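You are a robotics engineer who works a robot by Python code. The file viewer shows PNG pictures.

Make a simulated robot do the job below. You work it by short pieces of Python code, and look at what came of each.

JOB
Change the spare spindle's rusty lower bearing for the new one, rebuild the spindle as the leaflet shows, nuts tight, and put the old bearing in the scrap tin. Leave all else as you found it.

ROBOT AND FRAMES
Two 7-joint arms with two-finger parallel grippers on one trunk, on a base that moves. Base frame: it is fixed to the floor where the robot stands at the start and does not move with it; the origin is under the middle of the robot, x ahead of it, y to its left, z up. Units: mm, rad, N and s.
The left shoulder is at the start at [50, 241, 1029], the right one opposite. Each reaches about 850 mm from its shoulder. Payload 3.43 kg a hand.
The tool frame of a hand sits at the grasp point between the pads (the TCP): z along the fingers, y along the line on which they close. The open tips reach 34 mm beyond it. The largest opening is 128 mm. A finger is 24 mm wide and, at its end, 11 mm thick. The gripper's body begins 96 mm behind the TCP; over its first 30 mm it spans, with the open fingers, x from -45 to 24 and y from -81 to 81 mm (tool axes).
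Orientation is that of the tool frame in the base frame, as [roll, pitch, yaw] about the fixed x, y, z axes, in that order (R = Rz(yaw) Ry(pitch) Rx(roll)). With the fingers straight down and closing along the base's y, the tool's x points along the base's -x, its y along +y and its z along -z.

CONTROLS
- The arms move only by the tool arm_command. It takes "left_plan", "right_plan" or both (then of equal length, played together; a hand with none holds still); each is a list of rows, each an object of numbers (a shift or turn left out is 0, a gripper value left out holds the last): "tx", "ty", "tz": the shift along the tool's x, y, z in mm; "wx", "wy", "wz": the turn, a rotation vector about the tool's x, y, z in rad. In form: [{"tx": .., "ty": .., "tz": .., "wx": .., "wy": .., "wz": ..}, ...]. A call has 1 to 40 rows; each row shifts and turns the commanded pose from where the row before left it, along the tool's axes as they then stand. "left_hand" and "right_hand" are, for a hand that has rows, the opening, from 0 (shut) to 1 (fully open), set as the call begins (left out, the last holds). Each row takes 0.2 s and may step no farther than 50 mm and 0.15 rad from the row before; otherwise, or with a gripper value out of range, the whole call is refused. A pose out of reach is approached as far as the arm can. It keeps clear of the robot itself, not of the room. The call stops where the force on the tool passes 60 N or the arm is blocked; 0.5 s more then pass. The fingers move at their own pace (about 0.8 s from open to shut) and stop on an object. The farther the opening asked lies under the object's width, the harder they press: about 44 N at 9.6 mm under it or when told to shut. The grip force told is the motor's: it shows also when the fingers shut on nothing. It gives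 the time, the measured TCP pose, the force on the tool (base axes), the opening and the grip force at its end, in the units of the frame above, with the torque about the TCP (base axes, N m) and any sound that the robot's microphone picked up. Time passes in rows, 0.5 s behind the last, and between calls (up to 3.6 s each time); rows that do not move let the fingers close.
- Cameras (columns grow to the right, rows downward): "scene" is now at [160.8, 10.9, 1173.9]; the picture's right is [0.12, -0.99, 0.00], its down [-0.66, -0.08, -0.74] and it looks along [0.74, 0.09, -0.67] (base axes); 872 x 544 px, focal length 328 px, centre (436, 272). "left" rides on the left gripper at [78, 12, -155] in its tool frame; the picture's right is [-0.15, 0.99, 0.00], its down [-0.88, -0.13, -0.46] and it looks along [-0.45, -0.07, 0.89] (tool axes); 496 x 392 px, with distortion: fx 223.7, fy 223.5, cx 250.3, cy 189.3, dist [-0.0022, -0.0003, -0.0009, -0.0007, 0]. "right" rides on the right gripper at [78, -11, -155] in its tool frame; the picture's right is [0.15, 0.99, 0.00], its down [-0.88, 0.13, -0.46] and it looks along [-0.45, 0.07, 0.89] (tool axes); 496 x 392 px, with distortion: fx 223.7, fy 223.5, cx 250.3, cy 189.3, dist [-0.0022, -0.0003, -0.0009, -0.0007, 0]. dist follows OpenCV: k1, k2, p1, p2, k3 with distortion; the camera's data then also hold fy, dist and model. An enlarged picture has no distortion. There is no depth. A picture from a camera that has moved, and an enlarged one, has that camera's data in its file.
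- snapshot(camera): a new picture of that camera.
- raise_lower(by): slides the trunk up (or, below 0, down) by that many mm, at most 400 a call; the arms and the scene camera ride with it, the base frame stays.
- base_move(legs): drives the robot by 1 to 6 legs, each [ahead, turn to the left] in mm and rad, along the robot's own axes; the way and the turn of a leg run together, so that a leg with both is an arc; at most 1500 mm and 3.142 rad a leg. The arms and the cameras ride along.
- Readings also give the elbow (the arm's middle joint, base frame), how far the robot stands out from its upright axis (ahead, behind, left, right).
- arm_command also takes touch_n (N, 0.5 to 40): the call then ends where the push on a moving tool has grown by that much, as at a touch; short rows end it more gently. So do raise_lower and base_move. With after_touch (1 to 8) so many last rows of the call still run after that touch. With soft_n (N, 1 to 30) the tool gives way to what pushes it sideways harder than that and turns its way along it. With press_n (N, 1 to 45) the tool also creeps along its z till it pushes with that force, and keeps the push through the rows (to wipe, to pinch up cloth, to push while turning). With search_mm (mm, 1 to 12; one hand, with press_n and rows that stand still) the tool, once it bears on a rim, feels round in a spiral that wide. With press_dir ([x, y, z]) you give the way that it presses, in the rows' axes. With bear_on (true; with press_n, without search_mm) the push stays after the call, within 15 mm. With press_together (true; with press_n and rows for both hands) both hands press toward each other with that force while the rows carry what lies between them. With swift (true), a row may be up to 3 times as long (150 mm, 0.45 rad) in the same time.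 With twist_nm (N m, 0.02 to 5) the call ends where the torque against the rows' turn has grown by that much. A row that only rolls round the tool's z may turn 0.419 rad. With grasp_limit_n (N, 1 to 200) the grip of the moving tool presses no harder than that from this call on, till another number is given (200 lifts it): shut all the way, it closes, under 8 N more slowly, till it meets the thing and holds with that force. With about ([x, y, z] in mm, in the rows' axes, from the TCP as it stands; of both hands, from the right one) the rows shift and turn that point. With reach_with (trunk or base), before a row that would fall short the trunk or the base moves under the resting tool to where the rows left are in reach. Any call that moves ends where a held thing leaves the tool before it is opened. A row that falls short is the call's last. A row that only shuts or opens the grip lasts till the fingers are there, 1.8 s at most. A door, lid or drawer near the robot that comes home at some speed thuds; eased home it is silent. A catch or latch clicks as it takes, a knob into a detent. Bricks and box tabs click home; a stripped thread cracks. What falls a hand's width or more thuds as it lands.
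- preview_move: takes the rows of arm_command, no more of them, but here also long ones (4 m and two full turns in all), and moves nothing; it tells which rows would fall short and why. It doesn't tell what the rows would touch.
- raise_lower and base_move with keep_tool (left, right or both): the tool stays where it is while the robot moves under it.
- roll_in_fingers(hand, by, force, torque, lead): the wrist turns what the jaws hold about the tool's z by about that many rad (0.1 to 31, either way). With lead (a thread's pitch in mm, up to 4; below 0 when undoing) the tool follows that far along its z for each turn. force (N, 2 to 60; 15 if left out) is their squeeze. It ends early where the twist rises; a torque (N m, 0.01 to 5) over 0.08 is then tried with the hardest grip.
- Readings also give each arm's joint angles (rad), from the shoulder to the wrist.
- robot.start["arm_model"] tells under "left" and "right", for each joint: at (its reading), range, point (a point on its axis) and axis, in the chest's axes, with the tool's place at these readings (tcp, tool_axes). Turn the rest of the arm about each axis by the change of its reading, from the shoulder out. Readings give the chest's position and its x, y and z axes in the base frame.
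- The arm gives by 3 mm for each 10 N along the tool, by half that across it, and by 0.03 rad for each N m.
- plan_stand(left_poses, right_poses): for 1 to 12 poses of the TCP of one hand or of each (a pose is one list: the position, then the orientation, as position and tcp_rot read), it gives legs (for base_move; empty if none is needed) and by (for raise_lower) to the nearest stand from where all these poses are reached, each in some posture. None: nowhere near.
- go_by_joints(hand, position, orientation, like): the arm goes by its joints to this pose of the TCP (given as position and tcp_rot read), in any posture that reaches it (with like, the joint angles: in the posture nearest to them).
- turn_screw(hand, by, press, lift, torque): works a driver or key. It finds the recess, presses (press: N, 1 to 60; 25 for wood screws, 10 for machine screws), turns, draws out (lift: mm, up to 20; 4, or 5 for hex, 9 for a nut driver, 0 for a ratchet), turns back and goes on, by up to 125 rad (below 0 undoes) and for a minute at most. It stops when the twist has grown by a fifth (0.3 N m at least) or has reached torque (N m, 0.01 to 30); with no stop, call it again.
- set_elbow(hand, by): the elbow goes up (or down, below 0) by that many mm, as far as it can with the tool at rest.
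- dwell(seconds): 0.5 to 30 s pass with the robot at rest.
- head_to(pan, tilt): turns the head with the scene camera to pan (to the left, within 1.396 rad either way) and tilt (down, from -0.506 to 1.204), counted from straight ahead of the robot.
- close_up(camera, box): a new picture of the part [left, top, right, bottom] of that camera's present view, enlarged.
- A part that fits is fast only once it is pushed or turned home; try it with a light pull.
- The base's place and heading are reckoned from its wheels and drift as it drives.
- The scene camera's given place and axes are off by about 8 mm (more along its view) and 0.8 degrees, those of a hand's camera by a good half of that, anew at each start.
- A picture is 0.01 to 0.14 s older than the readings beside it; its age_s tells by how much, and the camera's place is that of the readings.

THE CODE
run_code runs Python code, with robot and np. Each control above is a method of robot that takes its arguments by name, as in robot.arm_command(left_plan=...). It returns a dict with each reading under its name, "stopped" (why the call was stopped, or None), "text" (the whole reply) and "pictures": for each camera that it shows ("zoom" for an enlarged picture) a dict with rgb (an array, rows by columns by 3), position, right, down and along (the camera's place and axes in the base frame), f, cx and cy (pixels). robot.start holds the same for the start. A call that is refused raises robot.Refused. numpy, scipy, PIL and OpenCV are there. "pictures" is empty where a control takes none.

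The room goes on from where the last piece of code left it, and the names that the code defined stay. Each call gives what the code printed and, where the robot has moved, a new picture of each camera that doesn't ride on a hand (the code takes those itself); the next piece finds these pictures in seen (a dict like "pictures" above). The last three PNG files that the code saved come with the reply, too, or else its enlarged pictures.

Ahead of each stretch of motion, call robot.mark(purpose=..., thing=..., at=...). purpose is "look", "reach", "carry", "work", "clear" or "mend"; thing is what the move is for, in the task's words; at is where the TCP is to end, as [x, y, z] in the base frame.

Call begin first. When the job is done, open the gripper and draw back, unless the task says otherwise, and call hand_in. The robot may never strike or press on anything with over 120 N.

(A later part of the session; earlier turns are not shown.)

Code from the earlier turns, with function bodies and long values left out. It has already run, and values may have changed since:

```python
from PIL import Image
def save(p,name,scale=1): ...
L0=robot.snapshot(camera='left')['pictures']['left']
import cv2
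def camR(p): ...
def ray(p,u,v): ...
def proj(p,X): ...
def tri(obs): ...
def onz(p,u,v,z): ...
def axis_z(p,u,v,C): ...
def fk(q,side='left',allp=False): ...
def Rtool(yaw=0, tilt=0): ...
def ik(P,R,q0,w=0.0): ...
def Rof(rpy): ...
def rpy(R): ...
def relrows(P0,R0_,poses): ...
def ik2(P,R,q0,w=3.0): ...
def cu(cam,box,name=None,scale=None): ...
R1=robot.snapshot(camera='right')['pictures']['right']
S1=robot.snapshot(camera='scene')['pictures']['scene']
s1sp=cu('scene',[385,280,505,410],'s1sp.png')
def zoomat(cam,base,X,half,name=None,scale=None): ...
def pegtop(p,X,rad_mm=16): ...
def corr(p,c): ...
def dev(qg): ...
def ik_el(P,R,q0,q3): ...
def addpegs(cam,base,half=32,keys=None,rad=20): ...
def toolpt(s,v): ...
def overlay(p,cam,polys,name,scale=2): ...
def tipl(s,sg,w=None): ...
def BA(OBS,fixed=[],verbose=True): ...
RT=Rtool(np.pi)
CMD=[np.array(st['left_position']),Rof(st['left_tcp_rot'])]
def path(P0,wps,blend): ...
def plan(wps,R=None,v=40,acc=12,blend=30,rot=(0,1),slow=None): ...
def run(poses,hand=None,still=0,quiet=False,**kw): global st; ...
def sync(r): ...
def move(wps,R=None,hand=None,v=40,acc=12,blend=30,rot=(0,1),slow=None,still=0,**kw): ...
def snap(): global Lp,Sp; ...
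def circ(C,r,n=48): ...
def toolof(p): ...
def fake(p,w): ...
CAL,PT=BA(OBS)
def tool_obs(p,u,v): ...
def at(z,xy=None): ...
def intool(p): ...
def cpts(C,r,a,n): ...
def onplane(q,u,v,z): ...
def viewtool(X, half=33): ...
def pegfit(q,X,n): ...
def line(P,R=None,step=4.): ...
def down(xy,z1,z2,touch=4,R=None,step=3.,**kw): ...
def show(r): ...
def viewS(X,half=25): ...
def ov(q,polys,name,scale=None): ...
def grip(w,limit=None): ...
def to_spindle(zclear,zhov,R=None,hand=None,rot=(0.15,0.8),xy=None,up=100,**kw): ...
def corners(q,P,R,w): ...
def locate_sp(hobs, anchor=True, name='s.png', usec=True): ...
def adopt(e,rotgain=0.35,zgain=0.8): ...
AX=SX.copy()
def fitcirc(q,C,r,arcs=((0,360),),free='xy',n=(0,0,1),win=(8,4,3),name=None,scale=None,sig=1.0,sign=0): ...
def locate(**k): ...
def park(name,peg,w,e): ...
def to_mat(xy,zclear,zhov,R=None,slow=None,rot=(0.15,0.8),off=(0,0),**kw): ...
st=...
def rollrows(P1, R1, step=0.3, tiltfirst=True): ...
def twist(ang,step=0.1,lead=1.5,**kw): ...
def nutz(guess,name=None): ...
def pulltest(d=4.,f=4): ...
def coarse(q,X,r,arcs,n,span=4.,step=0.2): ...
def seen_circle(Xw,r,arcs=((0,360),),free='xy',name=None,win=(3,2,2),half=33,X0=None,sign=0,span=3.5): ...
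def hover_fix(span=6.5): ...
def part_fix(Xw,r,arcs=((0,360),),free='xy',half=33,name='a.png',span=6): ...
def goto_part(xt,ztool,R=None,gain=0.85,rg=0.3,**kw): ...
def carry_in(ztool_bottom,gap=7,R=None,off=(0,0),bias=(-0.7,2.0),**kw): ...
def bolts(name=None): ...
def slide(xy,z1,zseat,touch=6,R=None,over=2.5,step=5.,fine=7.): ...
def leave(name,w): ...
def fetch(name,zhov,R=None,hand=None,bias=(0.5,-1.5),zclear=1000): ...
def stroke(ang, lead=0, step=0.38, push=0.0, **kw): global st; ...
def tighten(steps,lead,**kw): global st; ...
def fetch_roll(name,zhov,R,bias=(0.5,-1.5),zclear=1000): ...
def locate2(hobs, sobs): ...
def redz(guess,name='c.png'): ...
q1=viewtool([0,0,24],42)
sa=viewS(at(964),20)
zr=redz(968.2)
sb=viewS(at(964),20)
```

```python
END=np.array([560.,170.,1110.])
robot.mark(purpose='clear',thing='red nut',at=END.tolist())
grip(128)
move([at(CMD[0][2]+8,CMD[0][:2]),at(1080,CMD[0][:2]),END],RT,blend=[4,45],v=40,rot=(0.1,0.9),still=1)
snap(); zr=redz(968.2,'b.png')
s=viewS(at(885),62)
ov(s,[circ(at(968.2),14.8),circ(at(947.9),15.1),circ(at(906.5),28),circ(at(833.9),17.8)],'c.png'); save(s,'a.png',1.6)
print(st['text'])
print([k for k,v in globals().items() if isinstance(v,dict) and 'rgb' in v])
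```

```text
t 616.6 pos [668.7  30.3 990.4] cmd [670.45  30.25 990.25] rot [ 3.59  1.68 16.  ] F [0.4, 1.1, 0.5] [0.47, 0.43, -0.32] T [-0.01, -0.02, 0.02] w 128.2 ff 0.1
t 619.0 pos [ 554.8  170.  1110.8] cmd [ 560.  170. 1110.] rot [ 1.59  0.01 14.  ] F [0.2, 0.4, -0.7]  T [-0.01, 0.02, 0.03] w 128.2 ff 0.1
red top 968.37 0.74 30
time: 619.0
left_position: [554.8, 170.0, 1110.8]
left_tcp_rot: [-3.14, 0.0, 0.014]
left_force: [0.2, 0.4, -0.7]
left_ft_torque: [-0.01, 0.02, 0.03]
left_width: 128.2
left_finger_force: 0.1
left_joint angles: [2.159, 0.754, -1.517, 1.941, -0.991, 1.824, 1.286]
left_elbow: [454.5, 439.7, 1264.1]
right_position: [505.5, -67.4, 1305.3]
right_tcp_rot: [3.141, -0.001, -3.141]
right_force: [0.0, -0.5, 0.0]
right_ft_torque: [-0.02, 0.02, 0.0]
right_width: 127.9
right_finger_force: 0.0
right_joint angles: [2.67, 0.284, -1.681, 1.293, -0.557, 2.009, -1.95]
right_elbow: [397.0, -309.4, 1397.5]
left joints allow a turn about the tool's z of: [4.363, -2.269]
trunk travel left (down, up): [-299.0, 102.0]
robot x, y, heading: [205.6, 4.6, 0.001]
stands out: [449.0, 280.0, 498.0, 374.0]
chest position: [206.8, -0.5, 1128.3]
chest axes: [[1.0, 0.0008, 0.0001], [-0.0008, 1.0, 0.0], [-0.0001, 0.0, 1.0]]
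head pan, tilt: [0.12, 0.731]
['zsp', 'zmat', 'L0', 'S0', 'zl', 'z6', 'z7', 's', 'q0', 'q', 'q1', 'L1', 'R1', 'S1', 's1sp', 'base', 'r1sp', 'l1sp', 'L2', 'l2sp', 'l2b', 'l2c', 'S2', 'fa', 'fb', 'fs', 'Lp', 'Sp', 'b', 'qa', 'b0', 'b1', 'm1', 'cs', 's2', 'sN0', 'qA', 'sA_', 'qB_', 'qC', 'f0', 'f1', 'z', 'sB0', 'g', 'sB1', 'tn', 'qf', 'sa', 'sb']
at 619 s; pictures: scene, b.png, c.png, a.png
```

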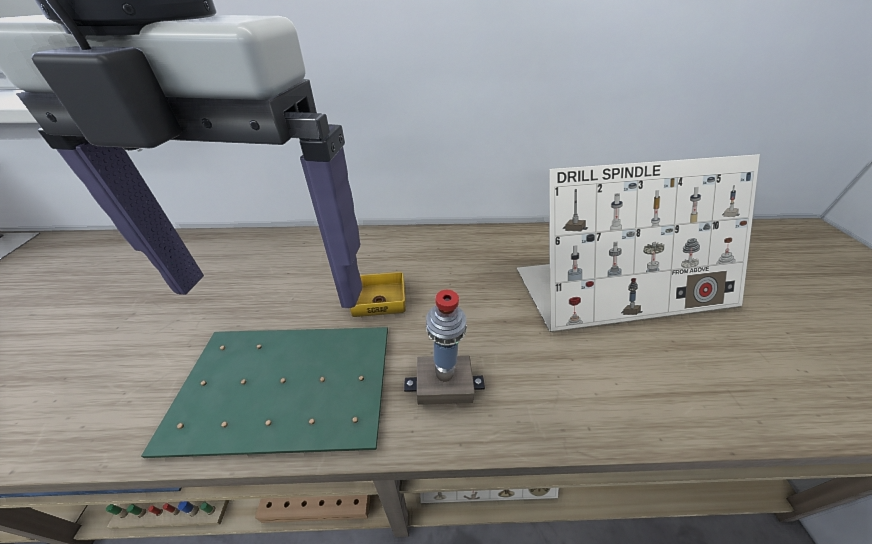

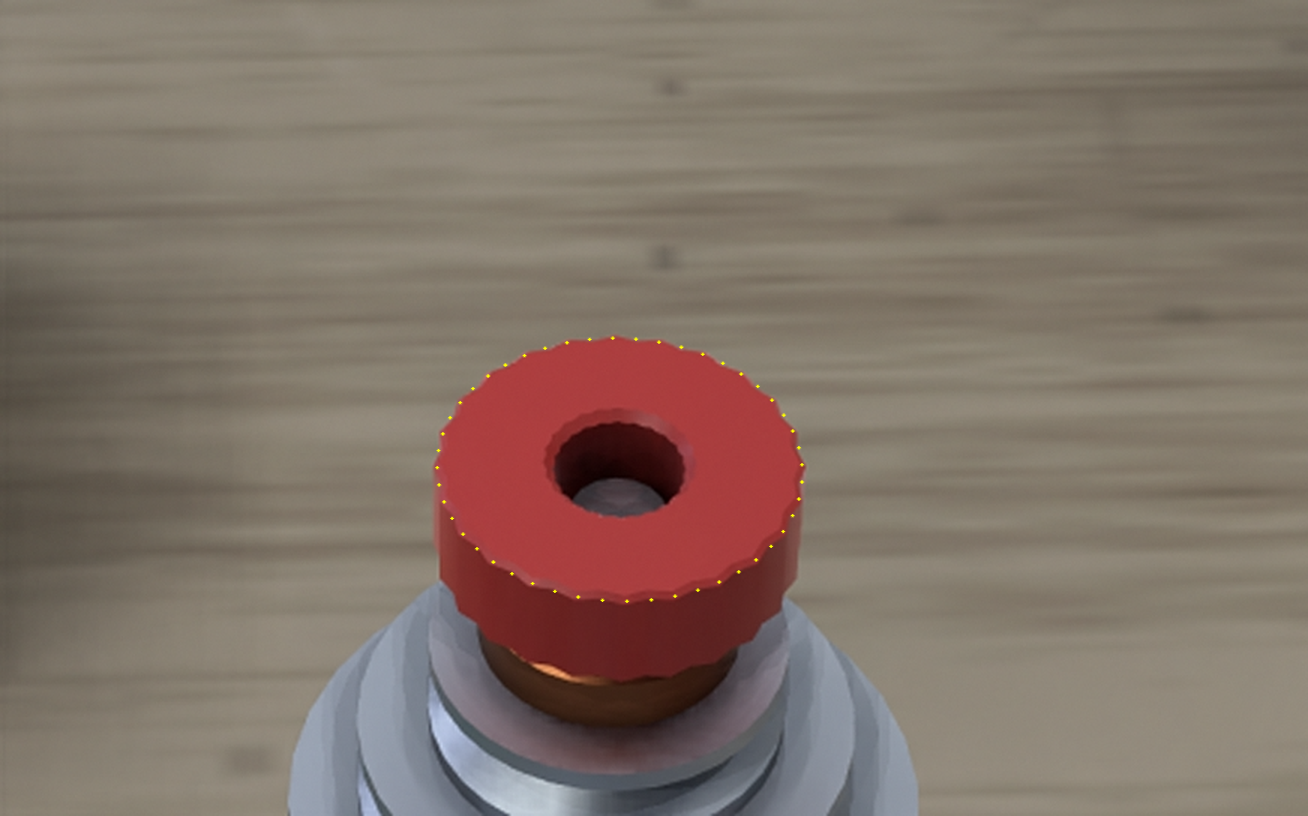

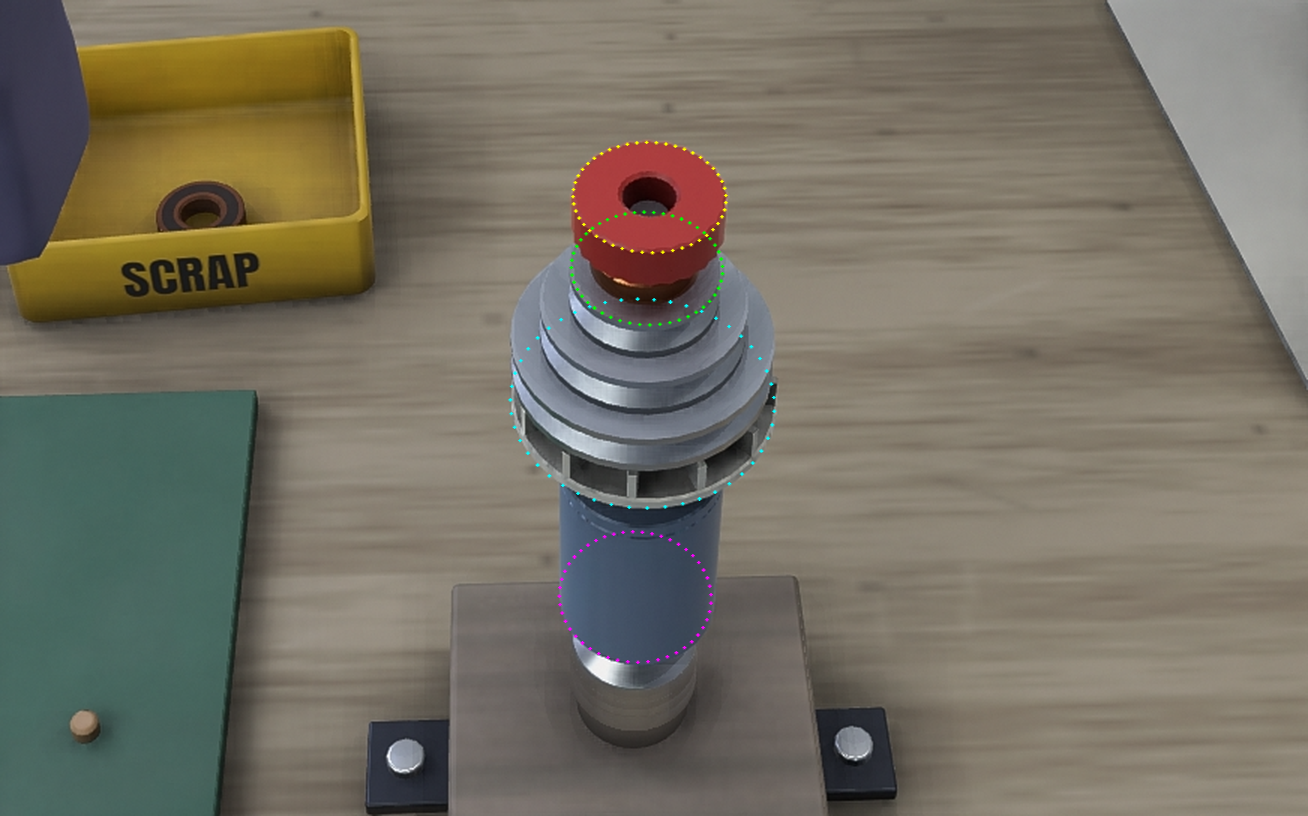

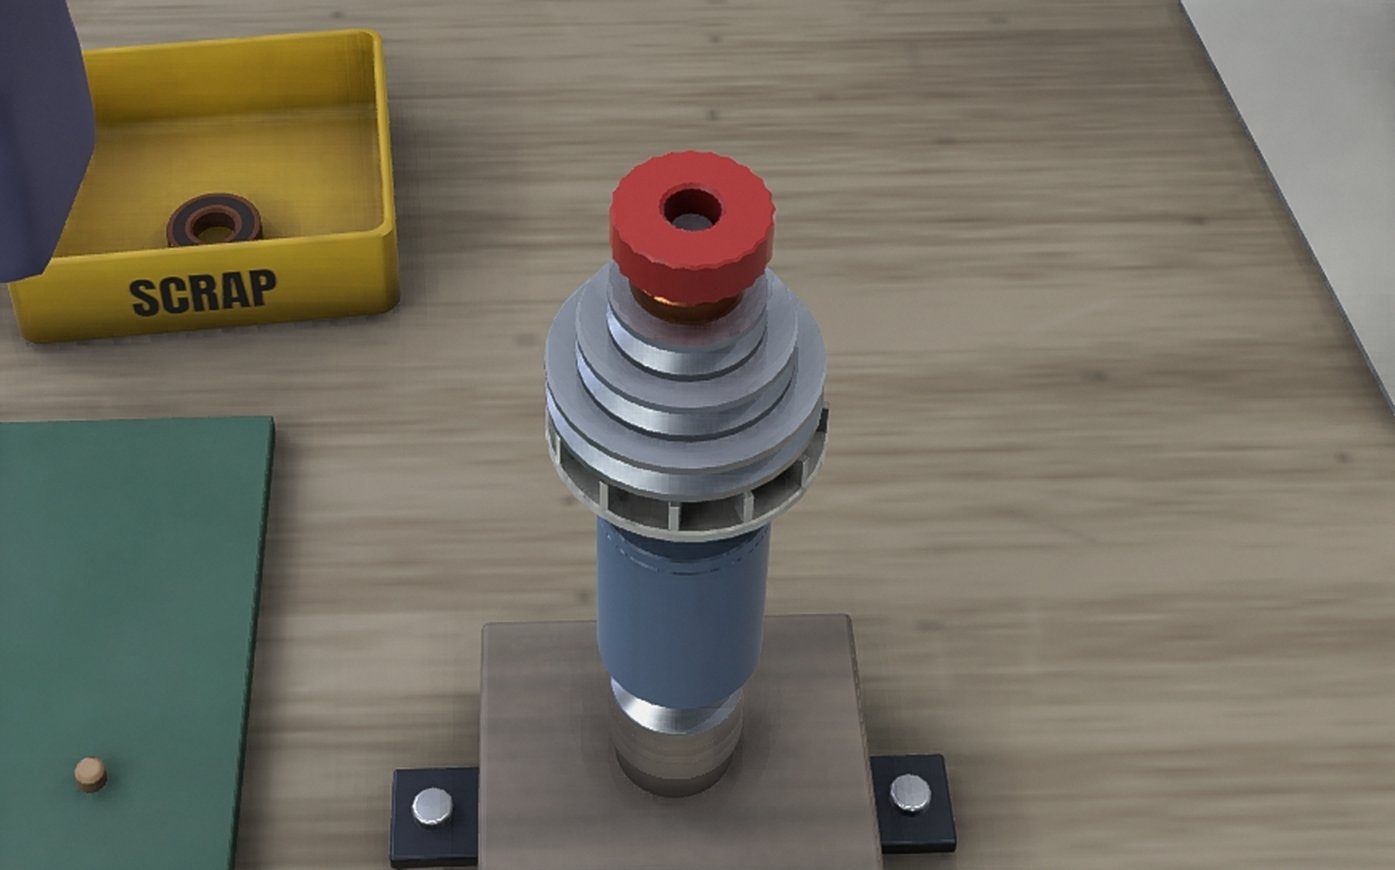

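```python
def meas(s):
    s2=dict(s); f=s['rgb'].astype(float); red=np.clip((f[...,0]-f[...,1])/(f.sum(2)+20)*900,0,255); s2['rgb']=np.repeat(red[...,None],3,2).astype(np.uint8)
    x,res,c=fitcirc(s2,at(968.3),14.8,arcs=((-45,45),),free='z',win=(8,4,3))
    b=[fitcirc(s,PT[k],4.5,free='yz',win=(6,3,2))[0][:3]-PT[k] for k in ('boltL','boltR')]
    f_=fitcirc(s,at(906.4),28,arcs=((130,230),),free='yz',win=(5,3,2))[0]
    print('red top %.2f'%x[2],'fan rim',f_[:3],'bolts',b)
print(s1sp['position'],s1sp['f'],s1sp['rgb'].shape, s['position'], s['f'])
try: meas(corr(s1sp,CAL['scene']))
except Exception as ex: print(ex)
meas(s)
save(s1sp,'a.png',1.4)
Image.fromarray(np.vstack([S1['rgb'],Sp['rgb']])).save('b.png'); save(Lp,'c.png',2)
```

```text
[ 367.9   11.1 1274. ] 1370.7 (544, 872, 3) [ 379.73   10.74 1268.72] 1437.0
red top 968.24 fan rim [670.45  30.05 906.19] bolts [array([ 0.  , -0.07,  0.13]), array([ 0.  , -0.03, -0.02])]
red top 968.36 fan rim [670.45  29.74 906.45] bolts [array([ 0.  , -0.  ,  0.23]), array([0.  , 0.05, 0.08])]
at 619 s; pictures: a.png, b.png, c.png
```

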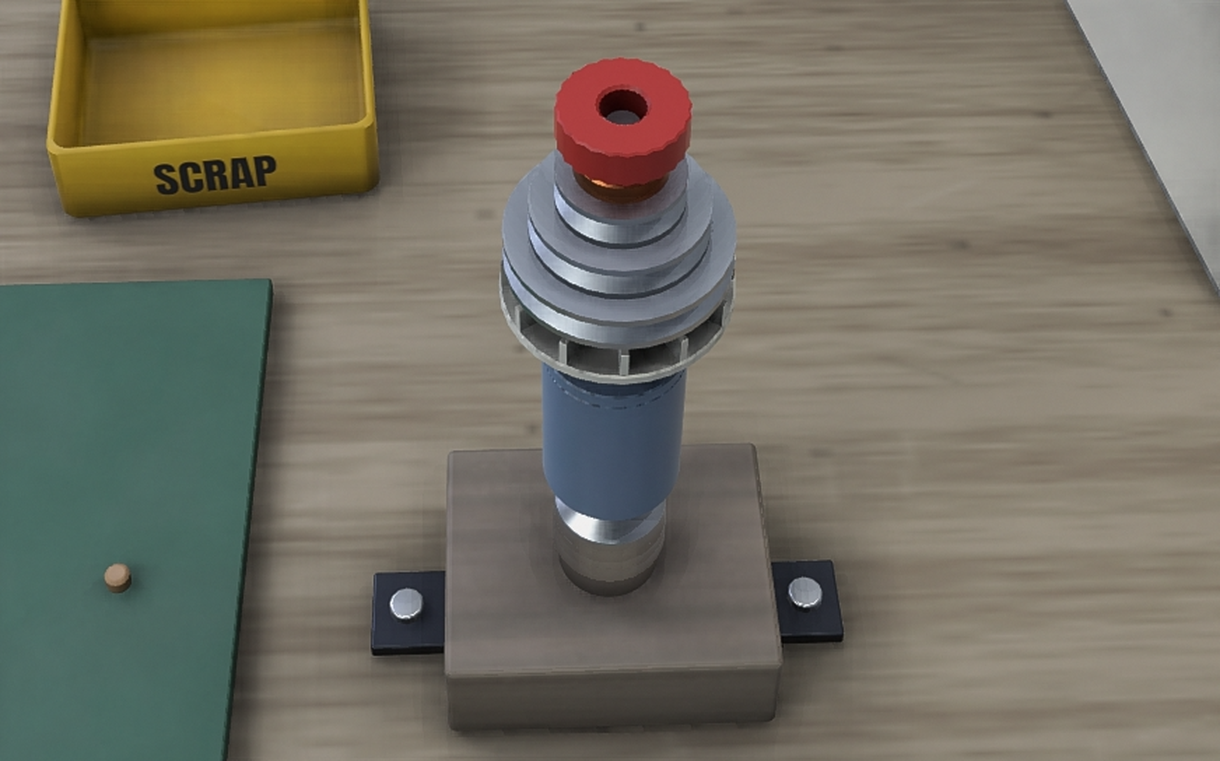

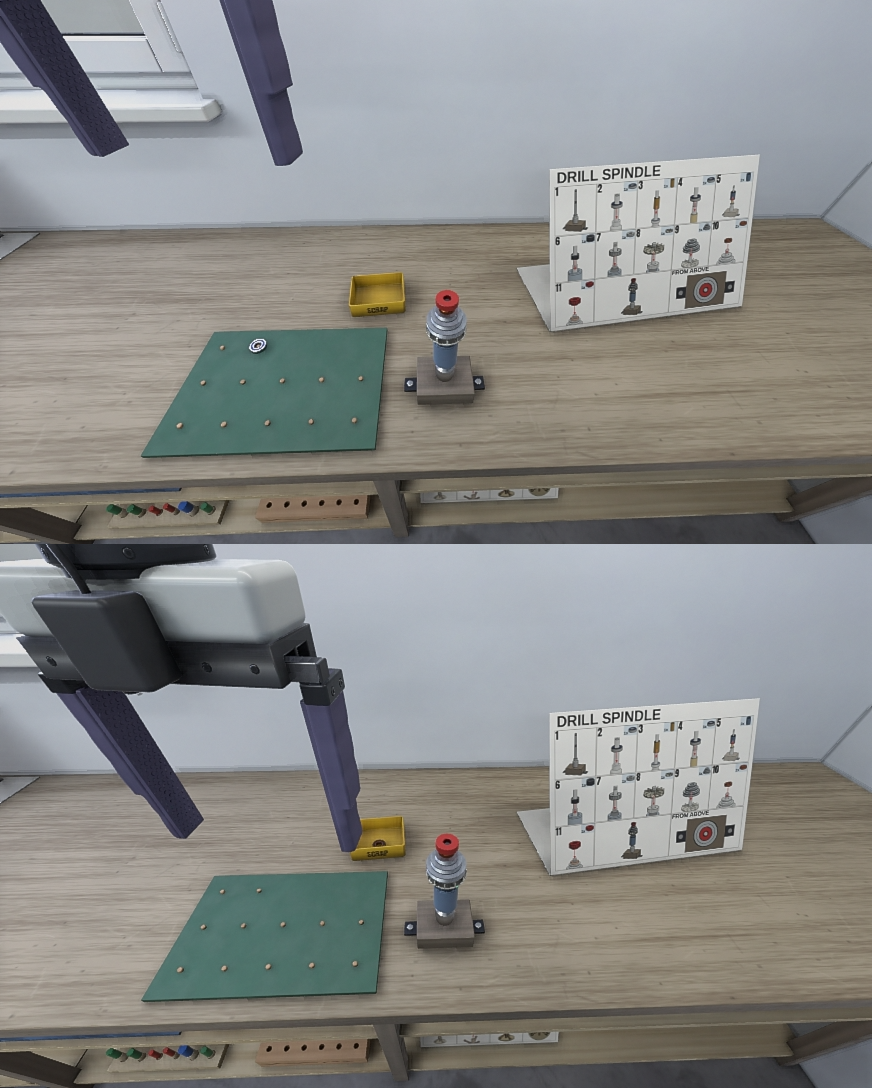

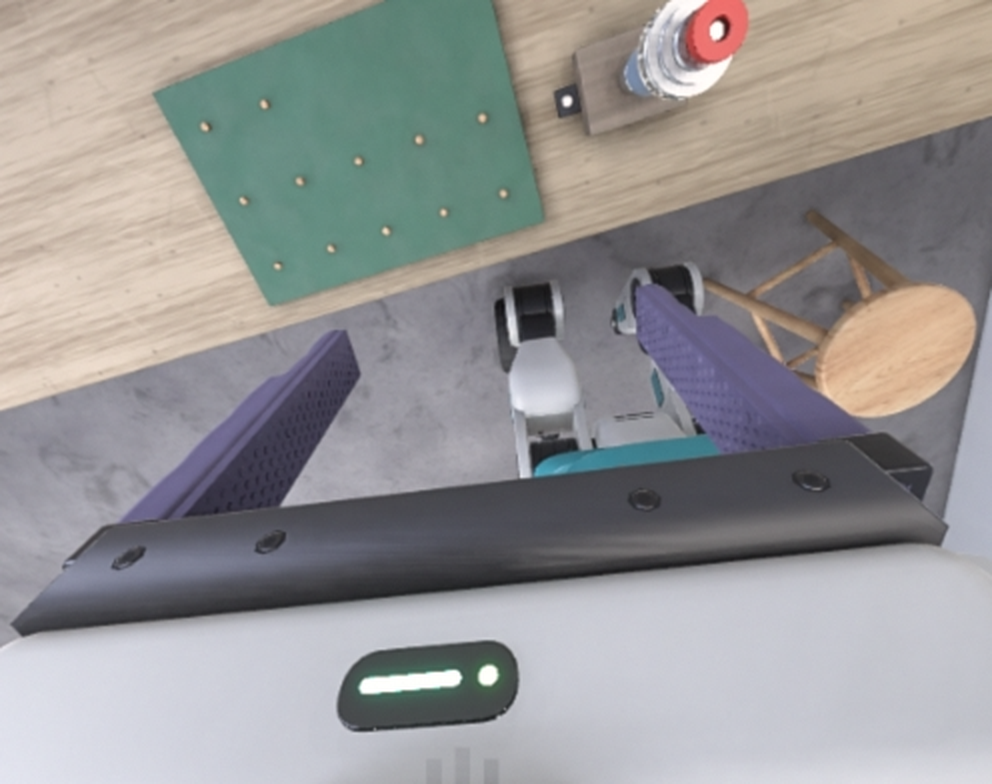

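```python
Rp=robot.snapshot(camera='right')['pictures']['right']
P0=robot.start['pictures']; print(P0.keys())
def floorpt(p,u,v):
    d=np.array(p['along'])+np.array(p['right'])*(u-p['cx'])/p['f']+np.array(p['down'])*(v-p['cy'])/p['f']; o=np.array(p['position']); return o-d*o[2]/d[2]
feet=[floorpt(Lp,707/2,283/2),floorpt(Lp,811/2,216/2)]; print(feet)
ims=[]
for p in (P0.get('right',R1),Rp,P0.get('left',L0),Lp):
    im=np.array(Image.fromarray(p['rgb']).resize((744,588),Image.LANCZOS))
    for F in feet:
        uv=np.ravel(proj(p,F))*1.5; cv2.circle(im,(int(uv[0]),int(uv[1])),7,(255,0,0),1)
    ims.append(im)
Image.fromarray(np.vstack([np.hstack(ims[:2]),np.hstack(ims[2:])])).save('a.png')
z=robot.close_up(camera='left',box=[310,110,390,173])['pictures']['zoom']; save(z,'b.png',2)
```

```text
dict_keys(['scene', 'right', 'left'])
[array([ 217.21, -381.87,    0.  ]), array([ 365.73, -644.63,    0.  ])]
at 619 s; pictures: a.png, b.png
```

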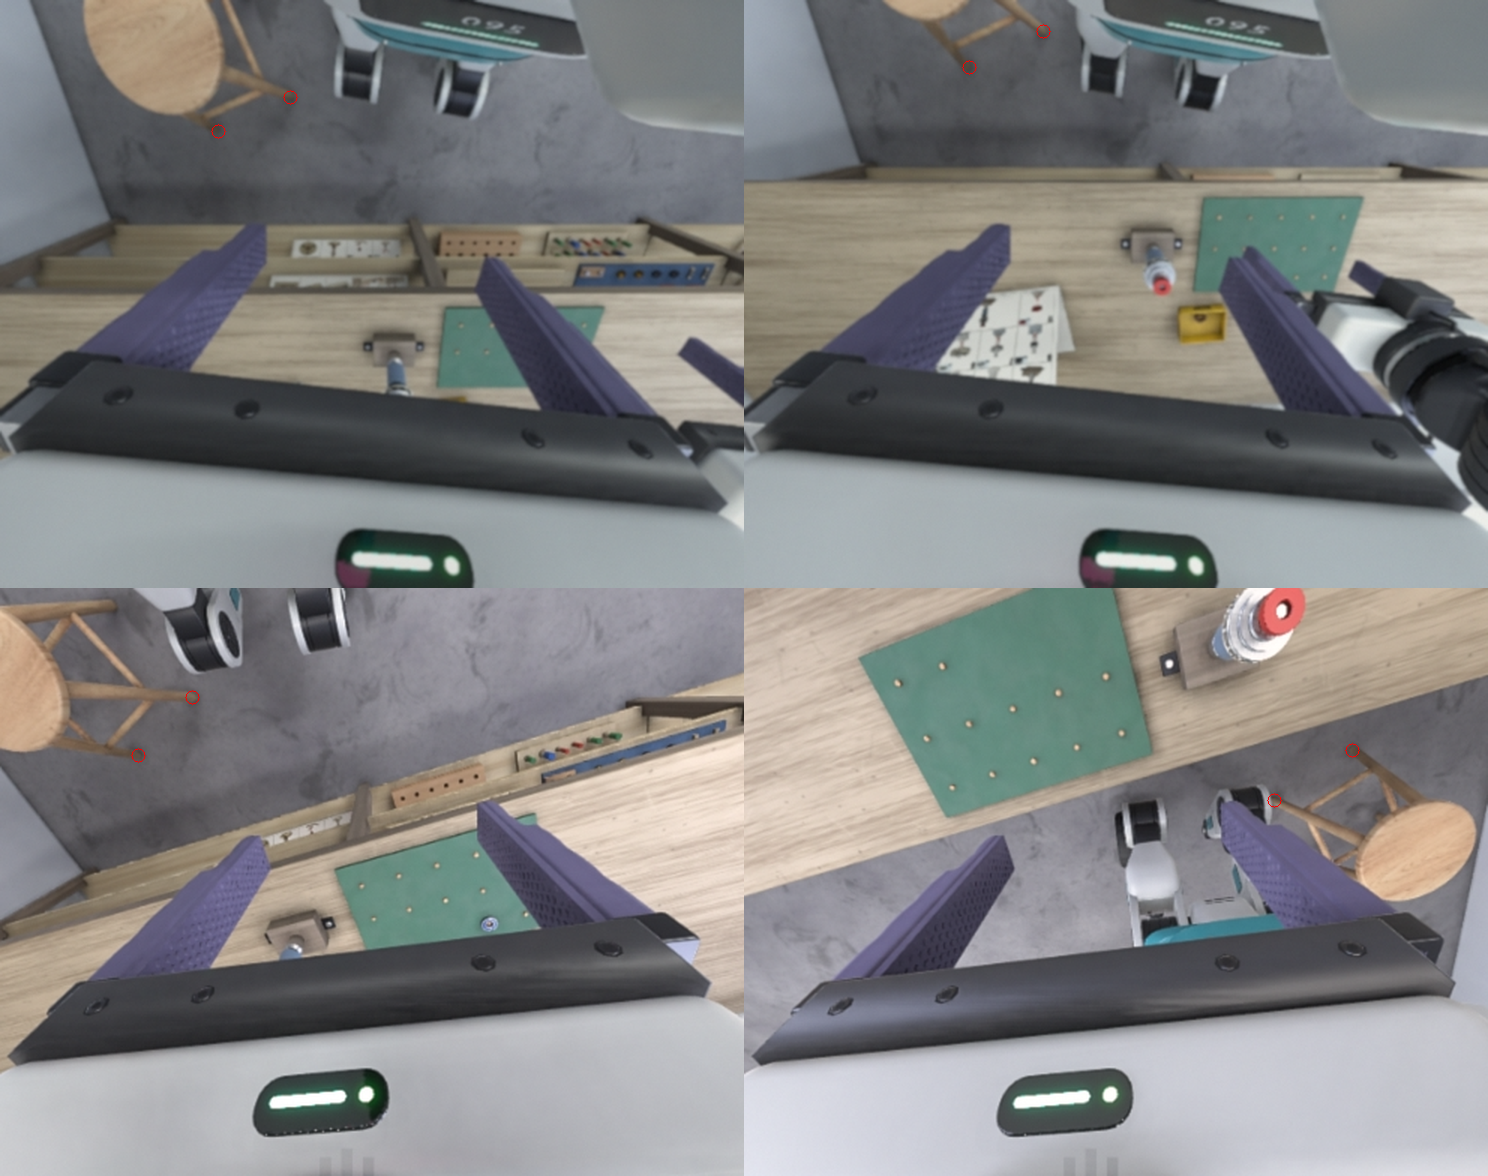

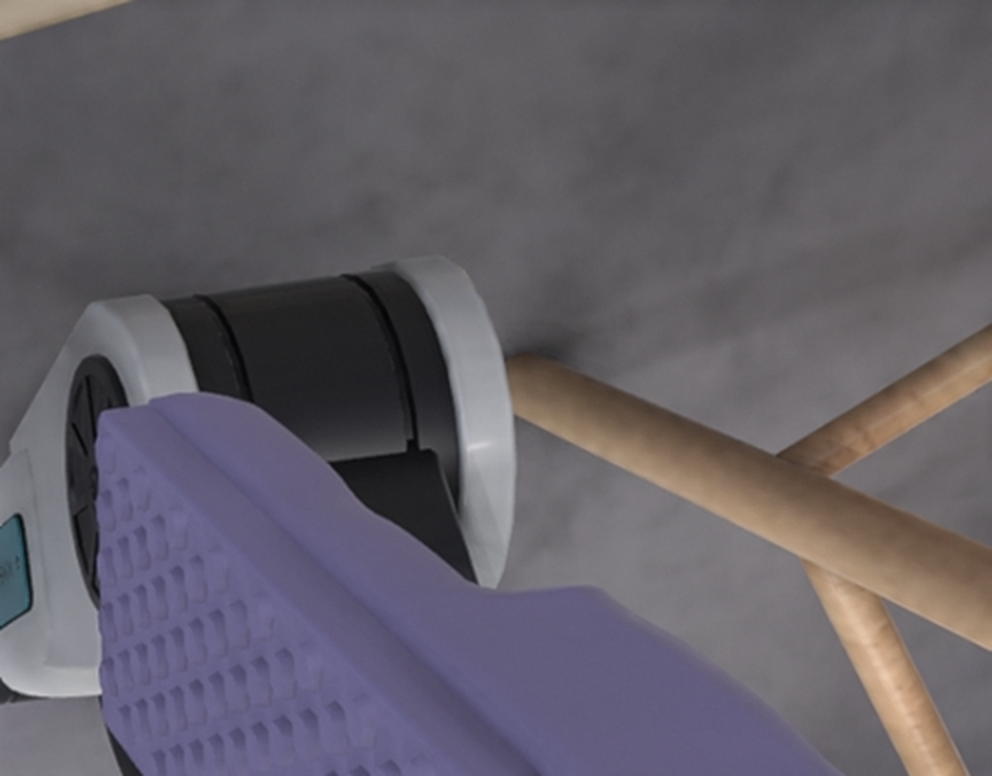

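Request:
hand_in()

```text
Handed in.
```

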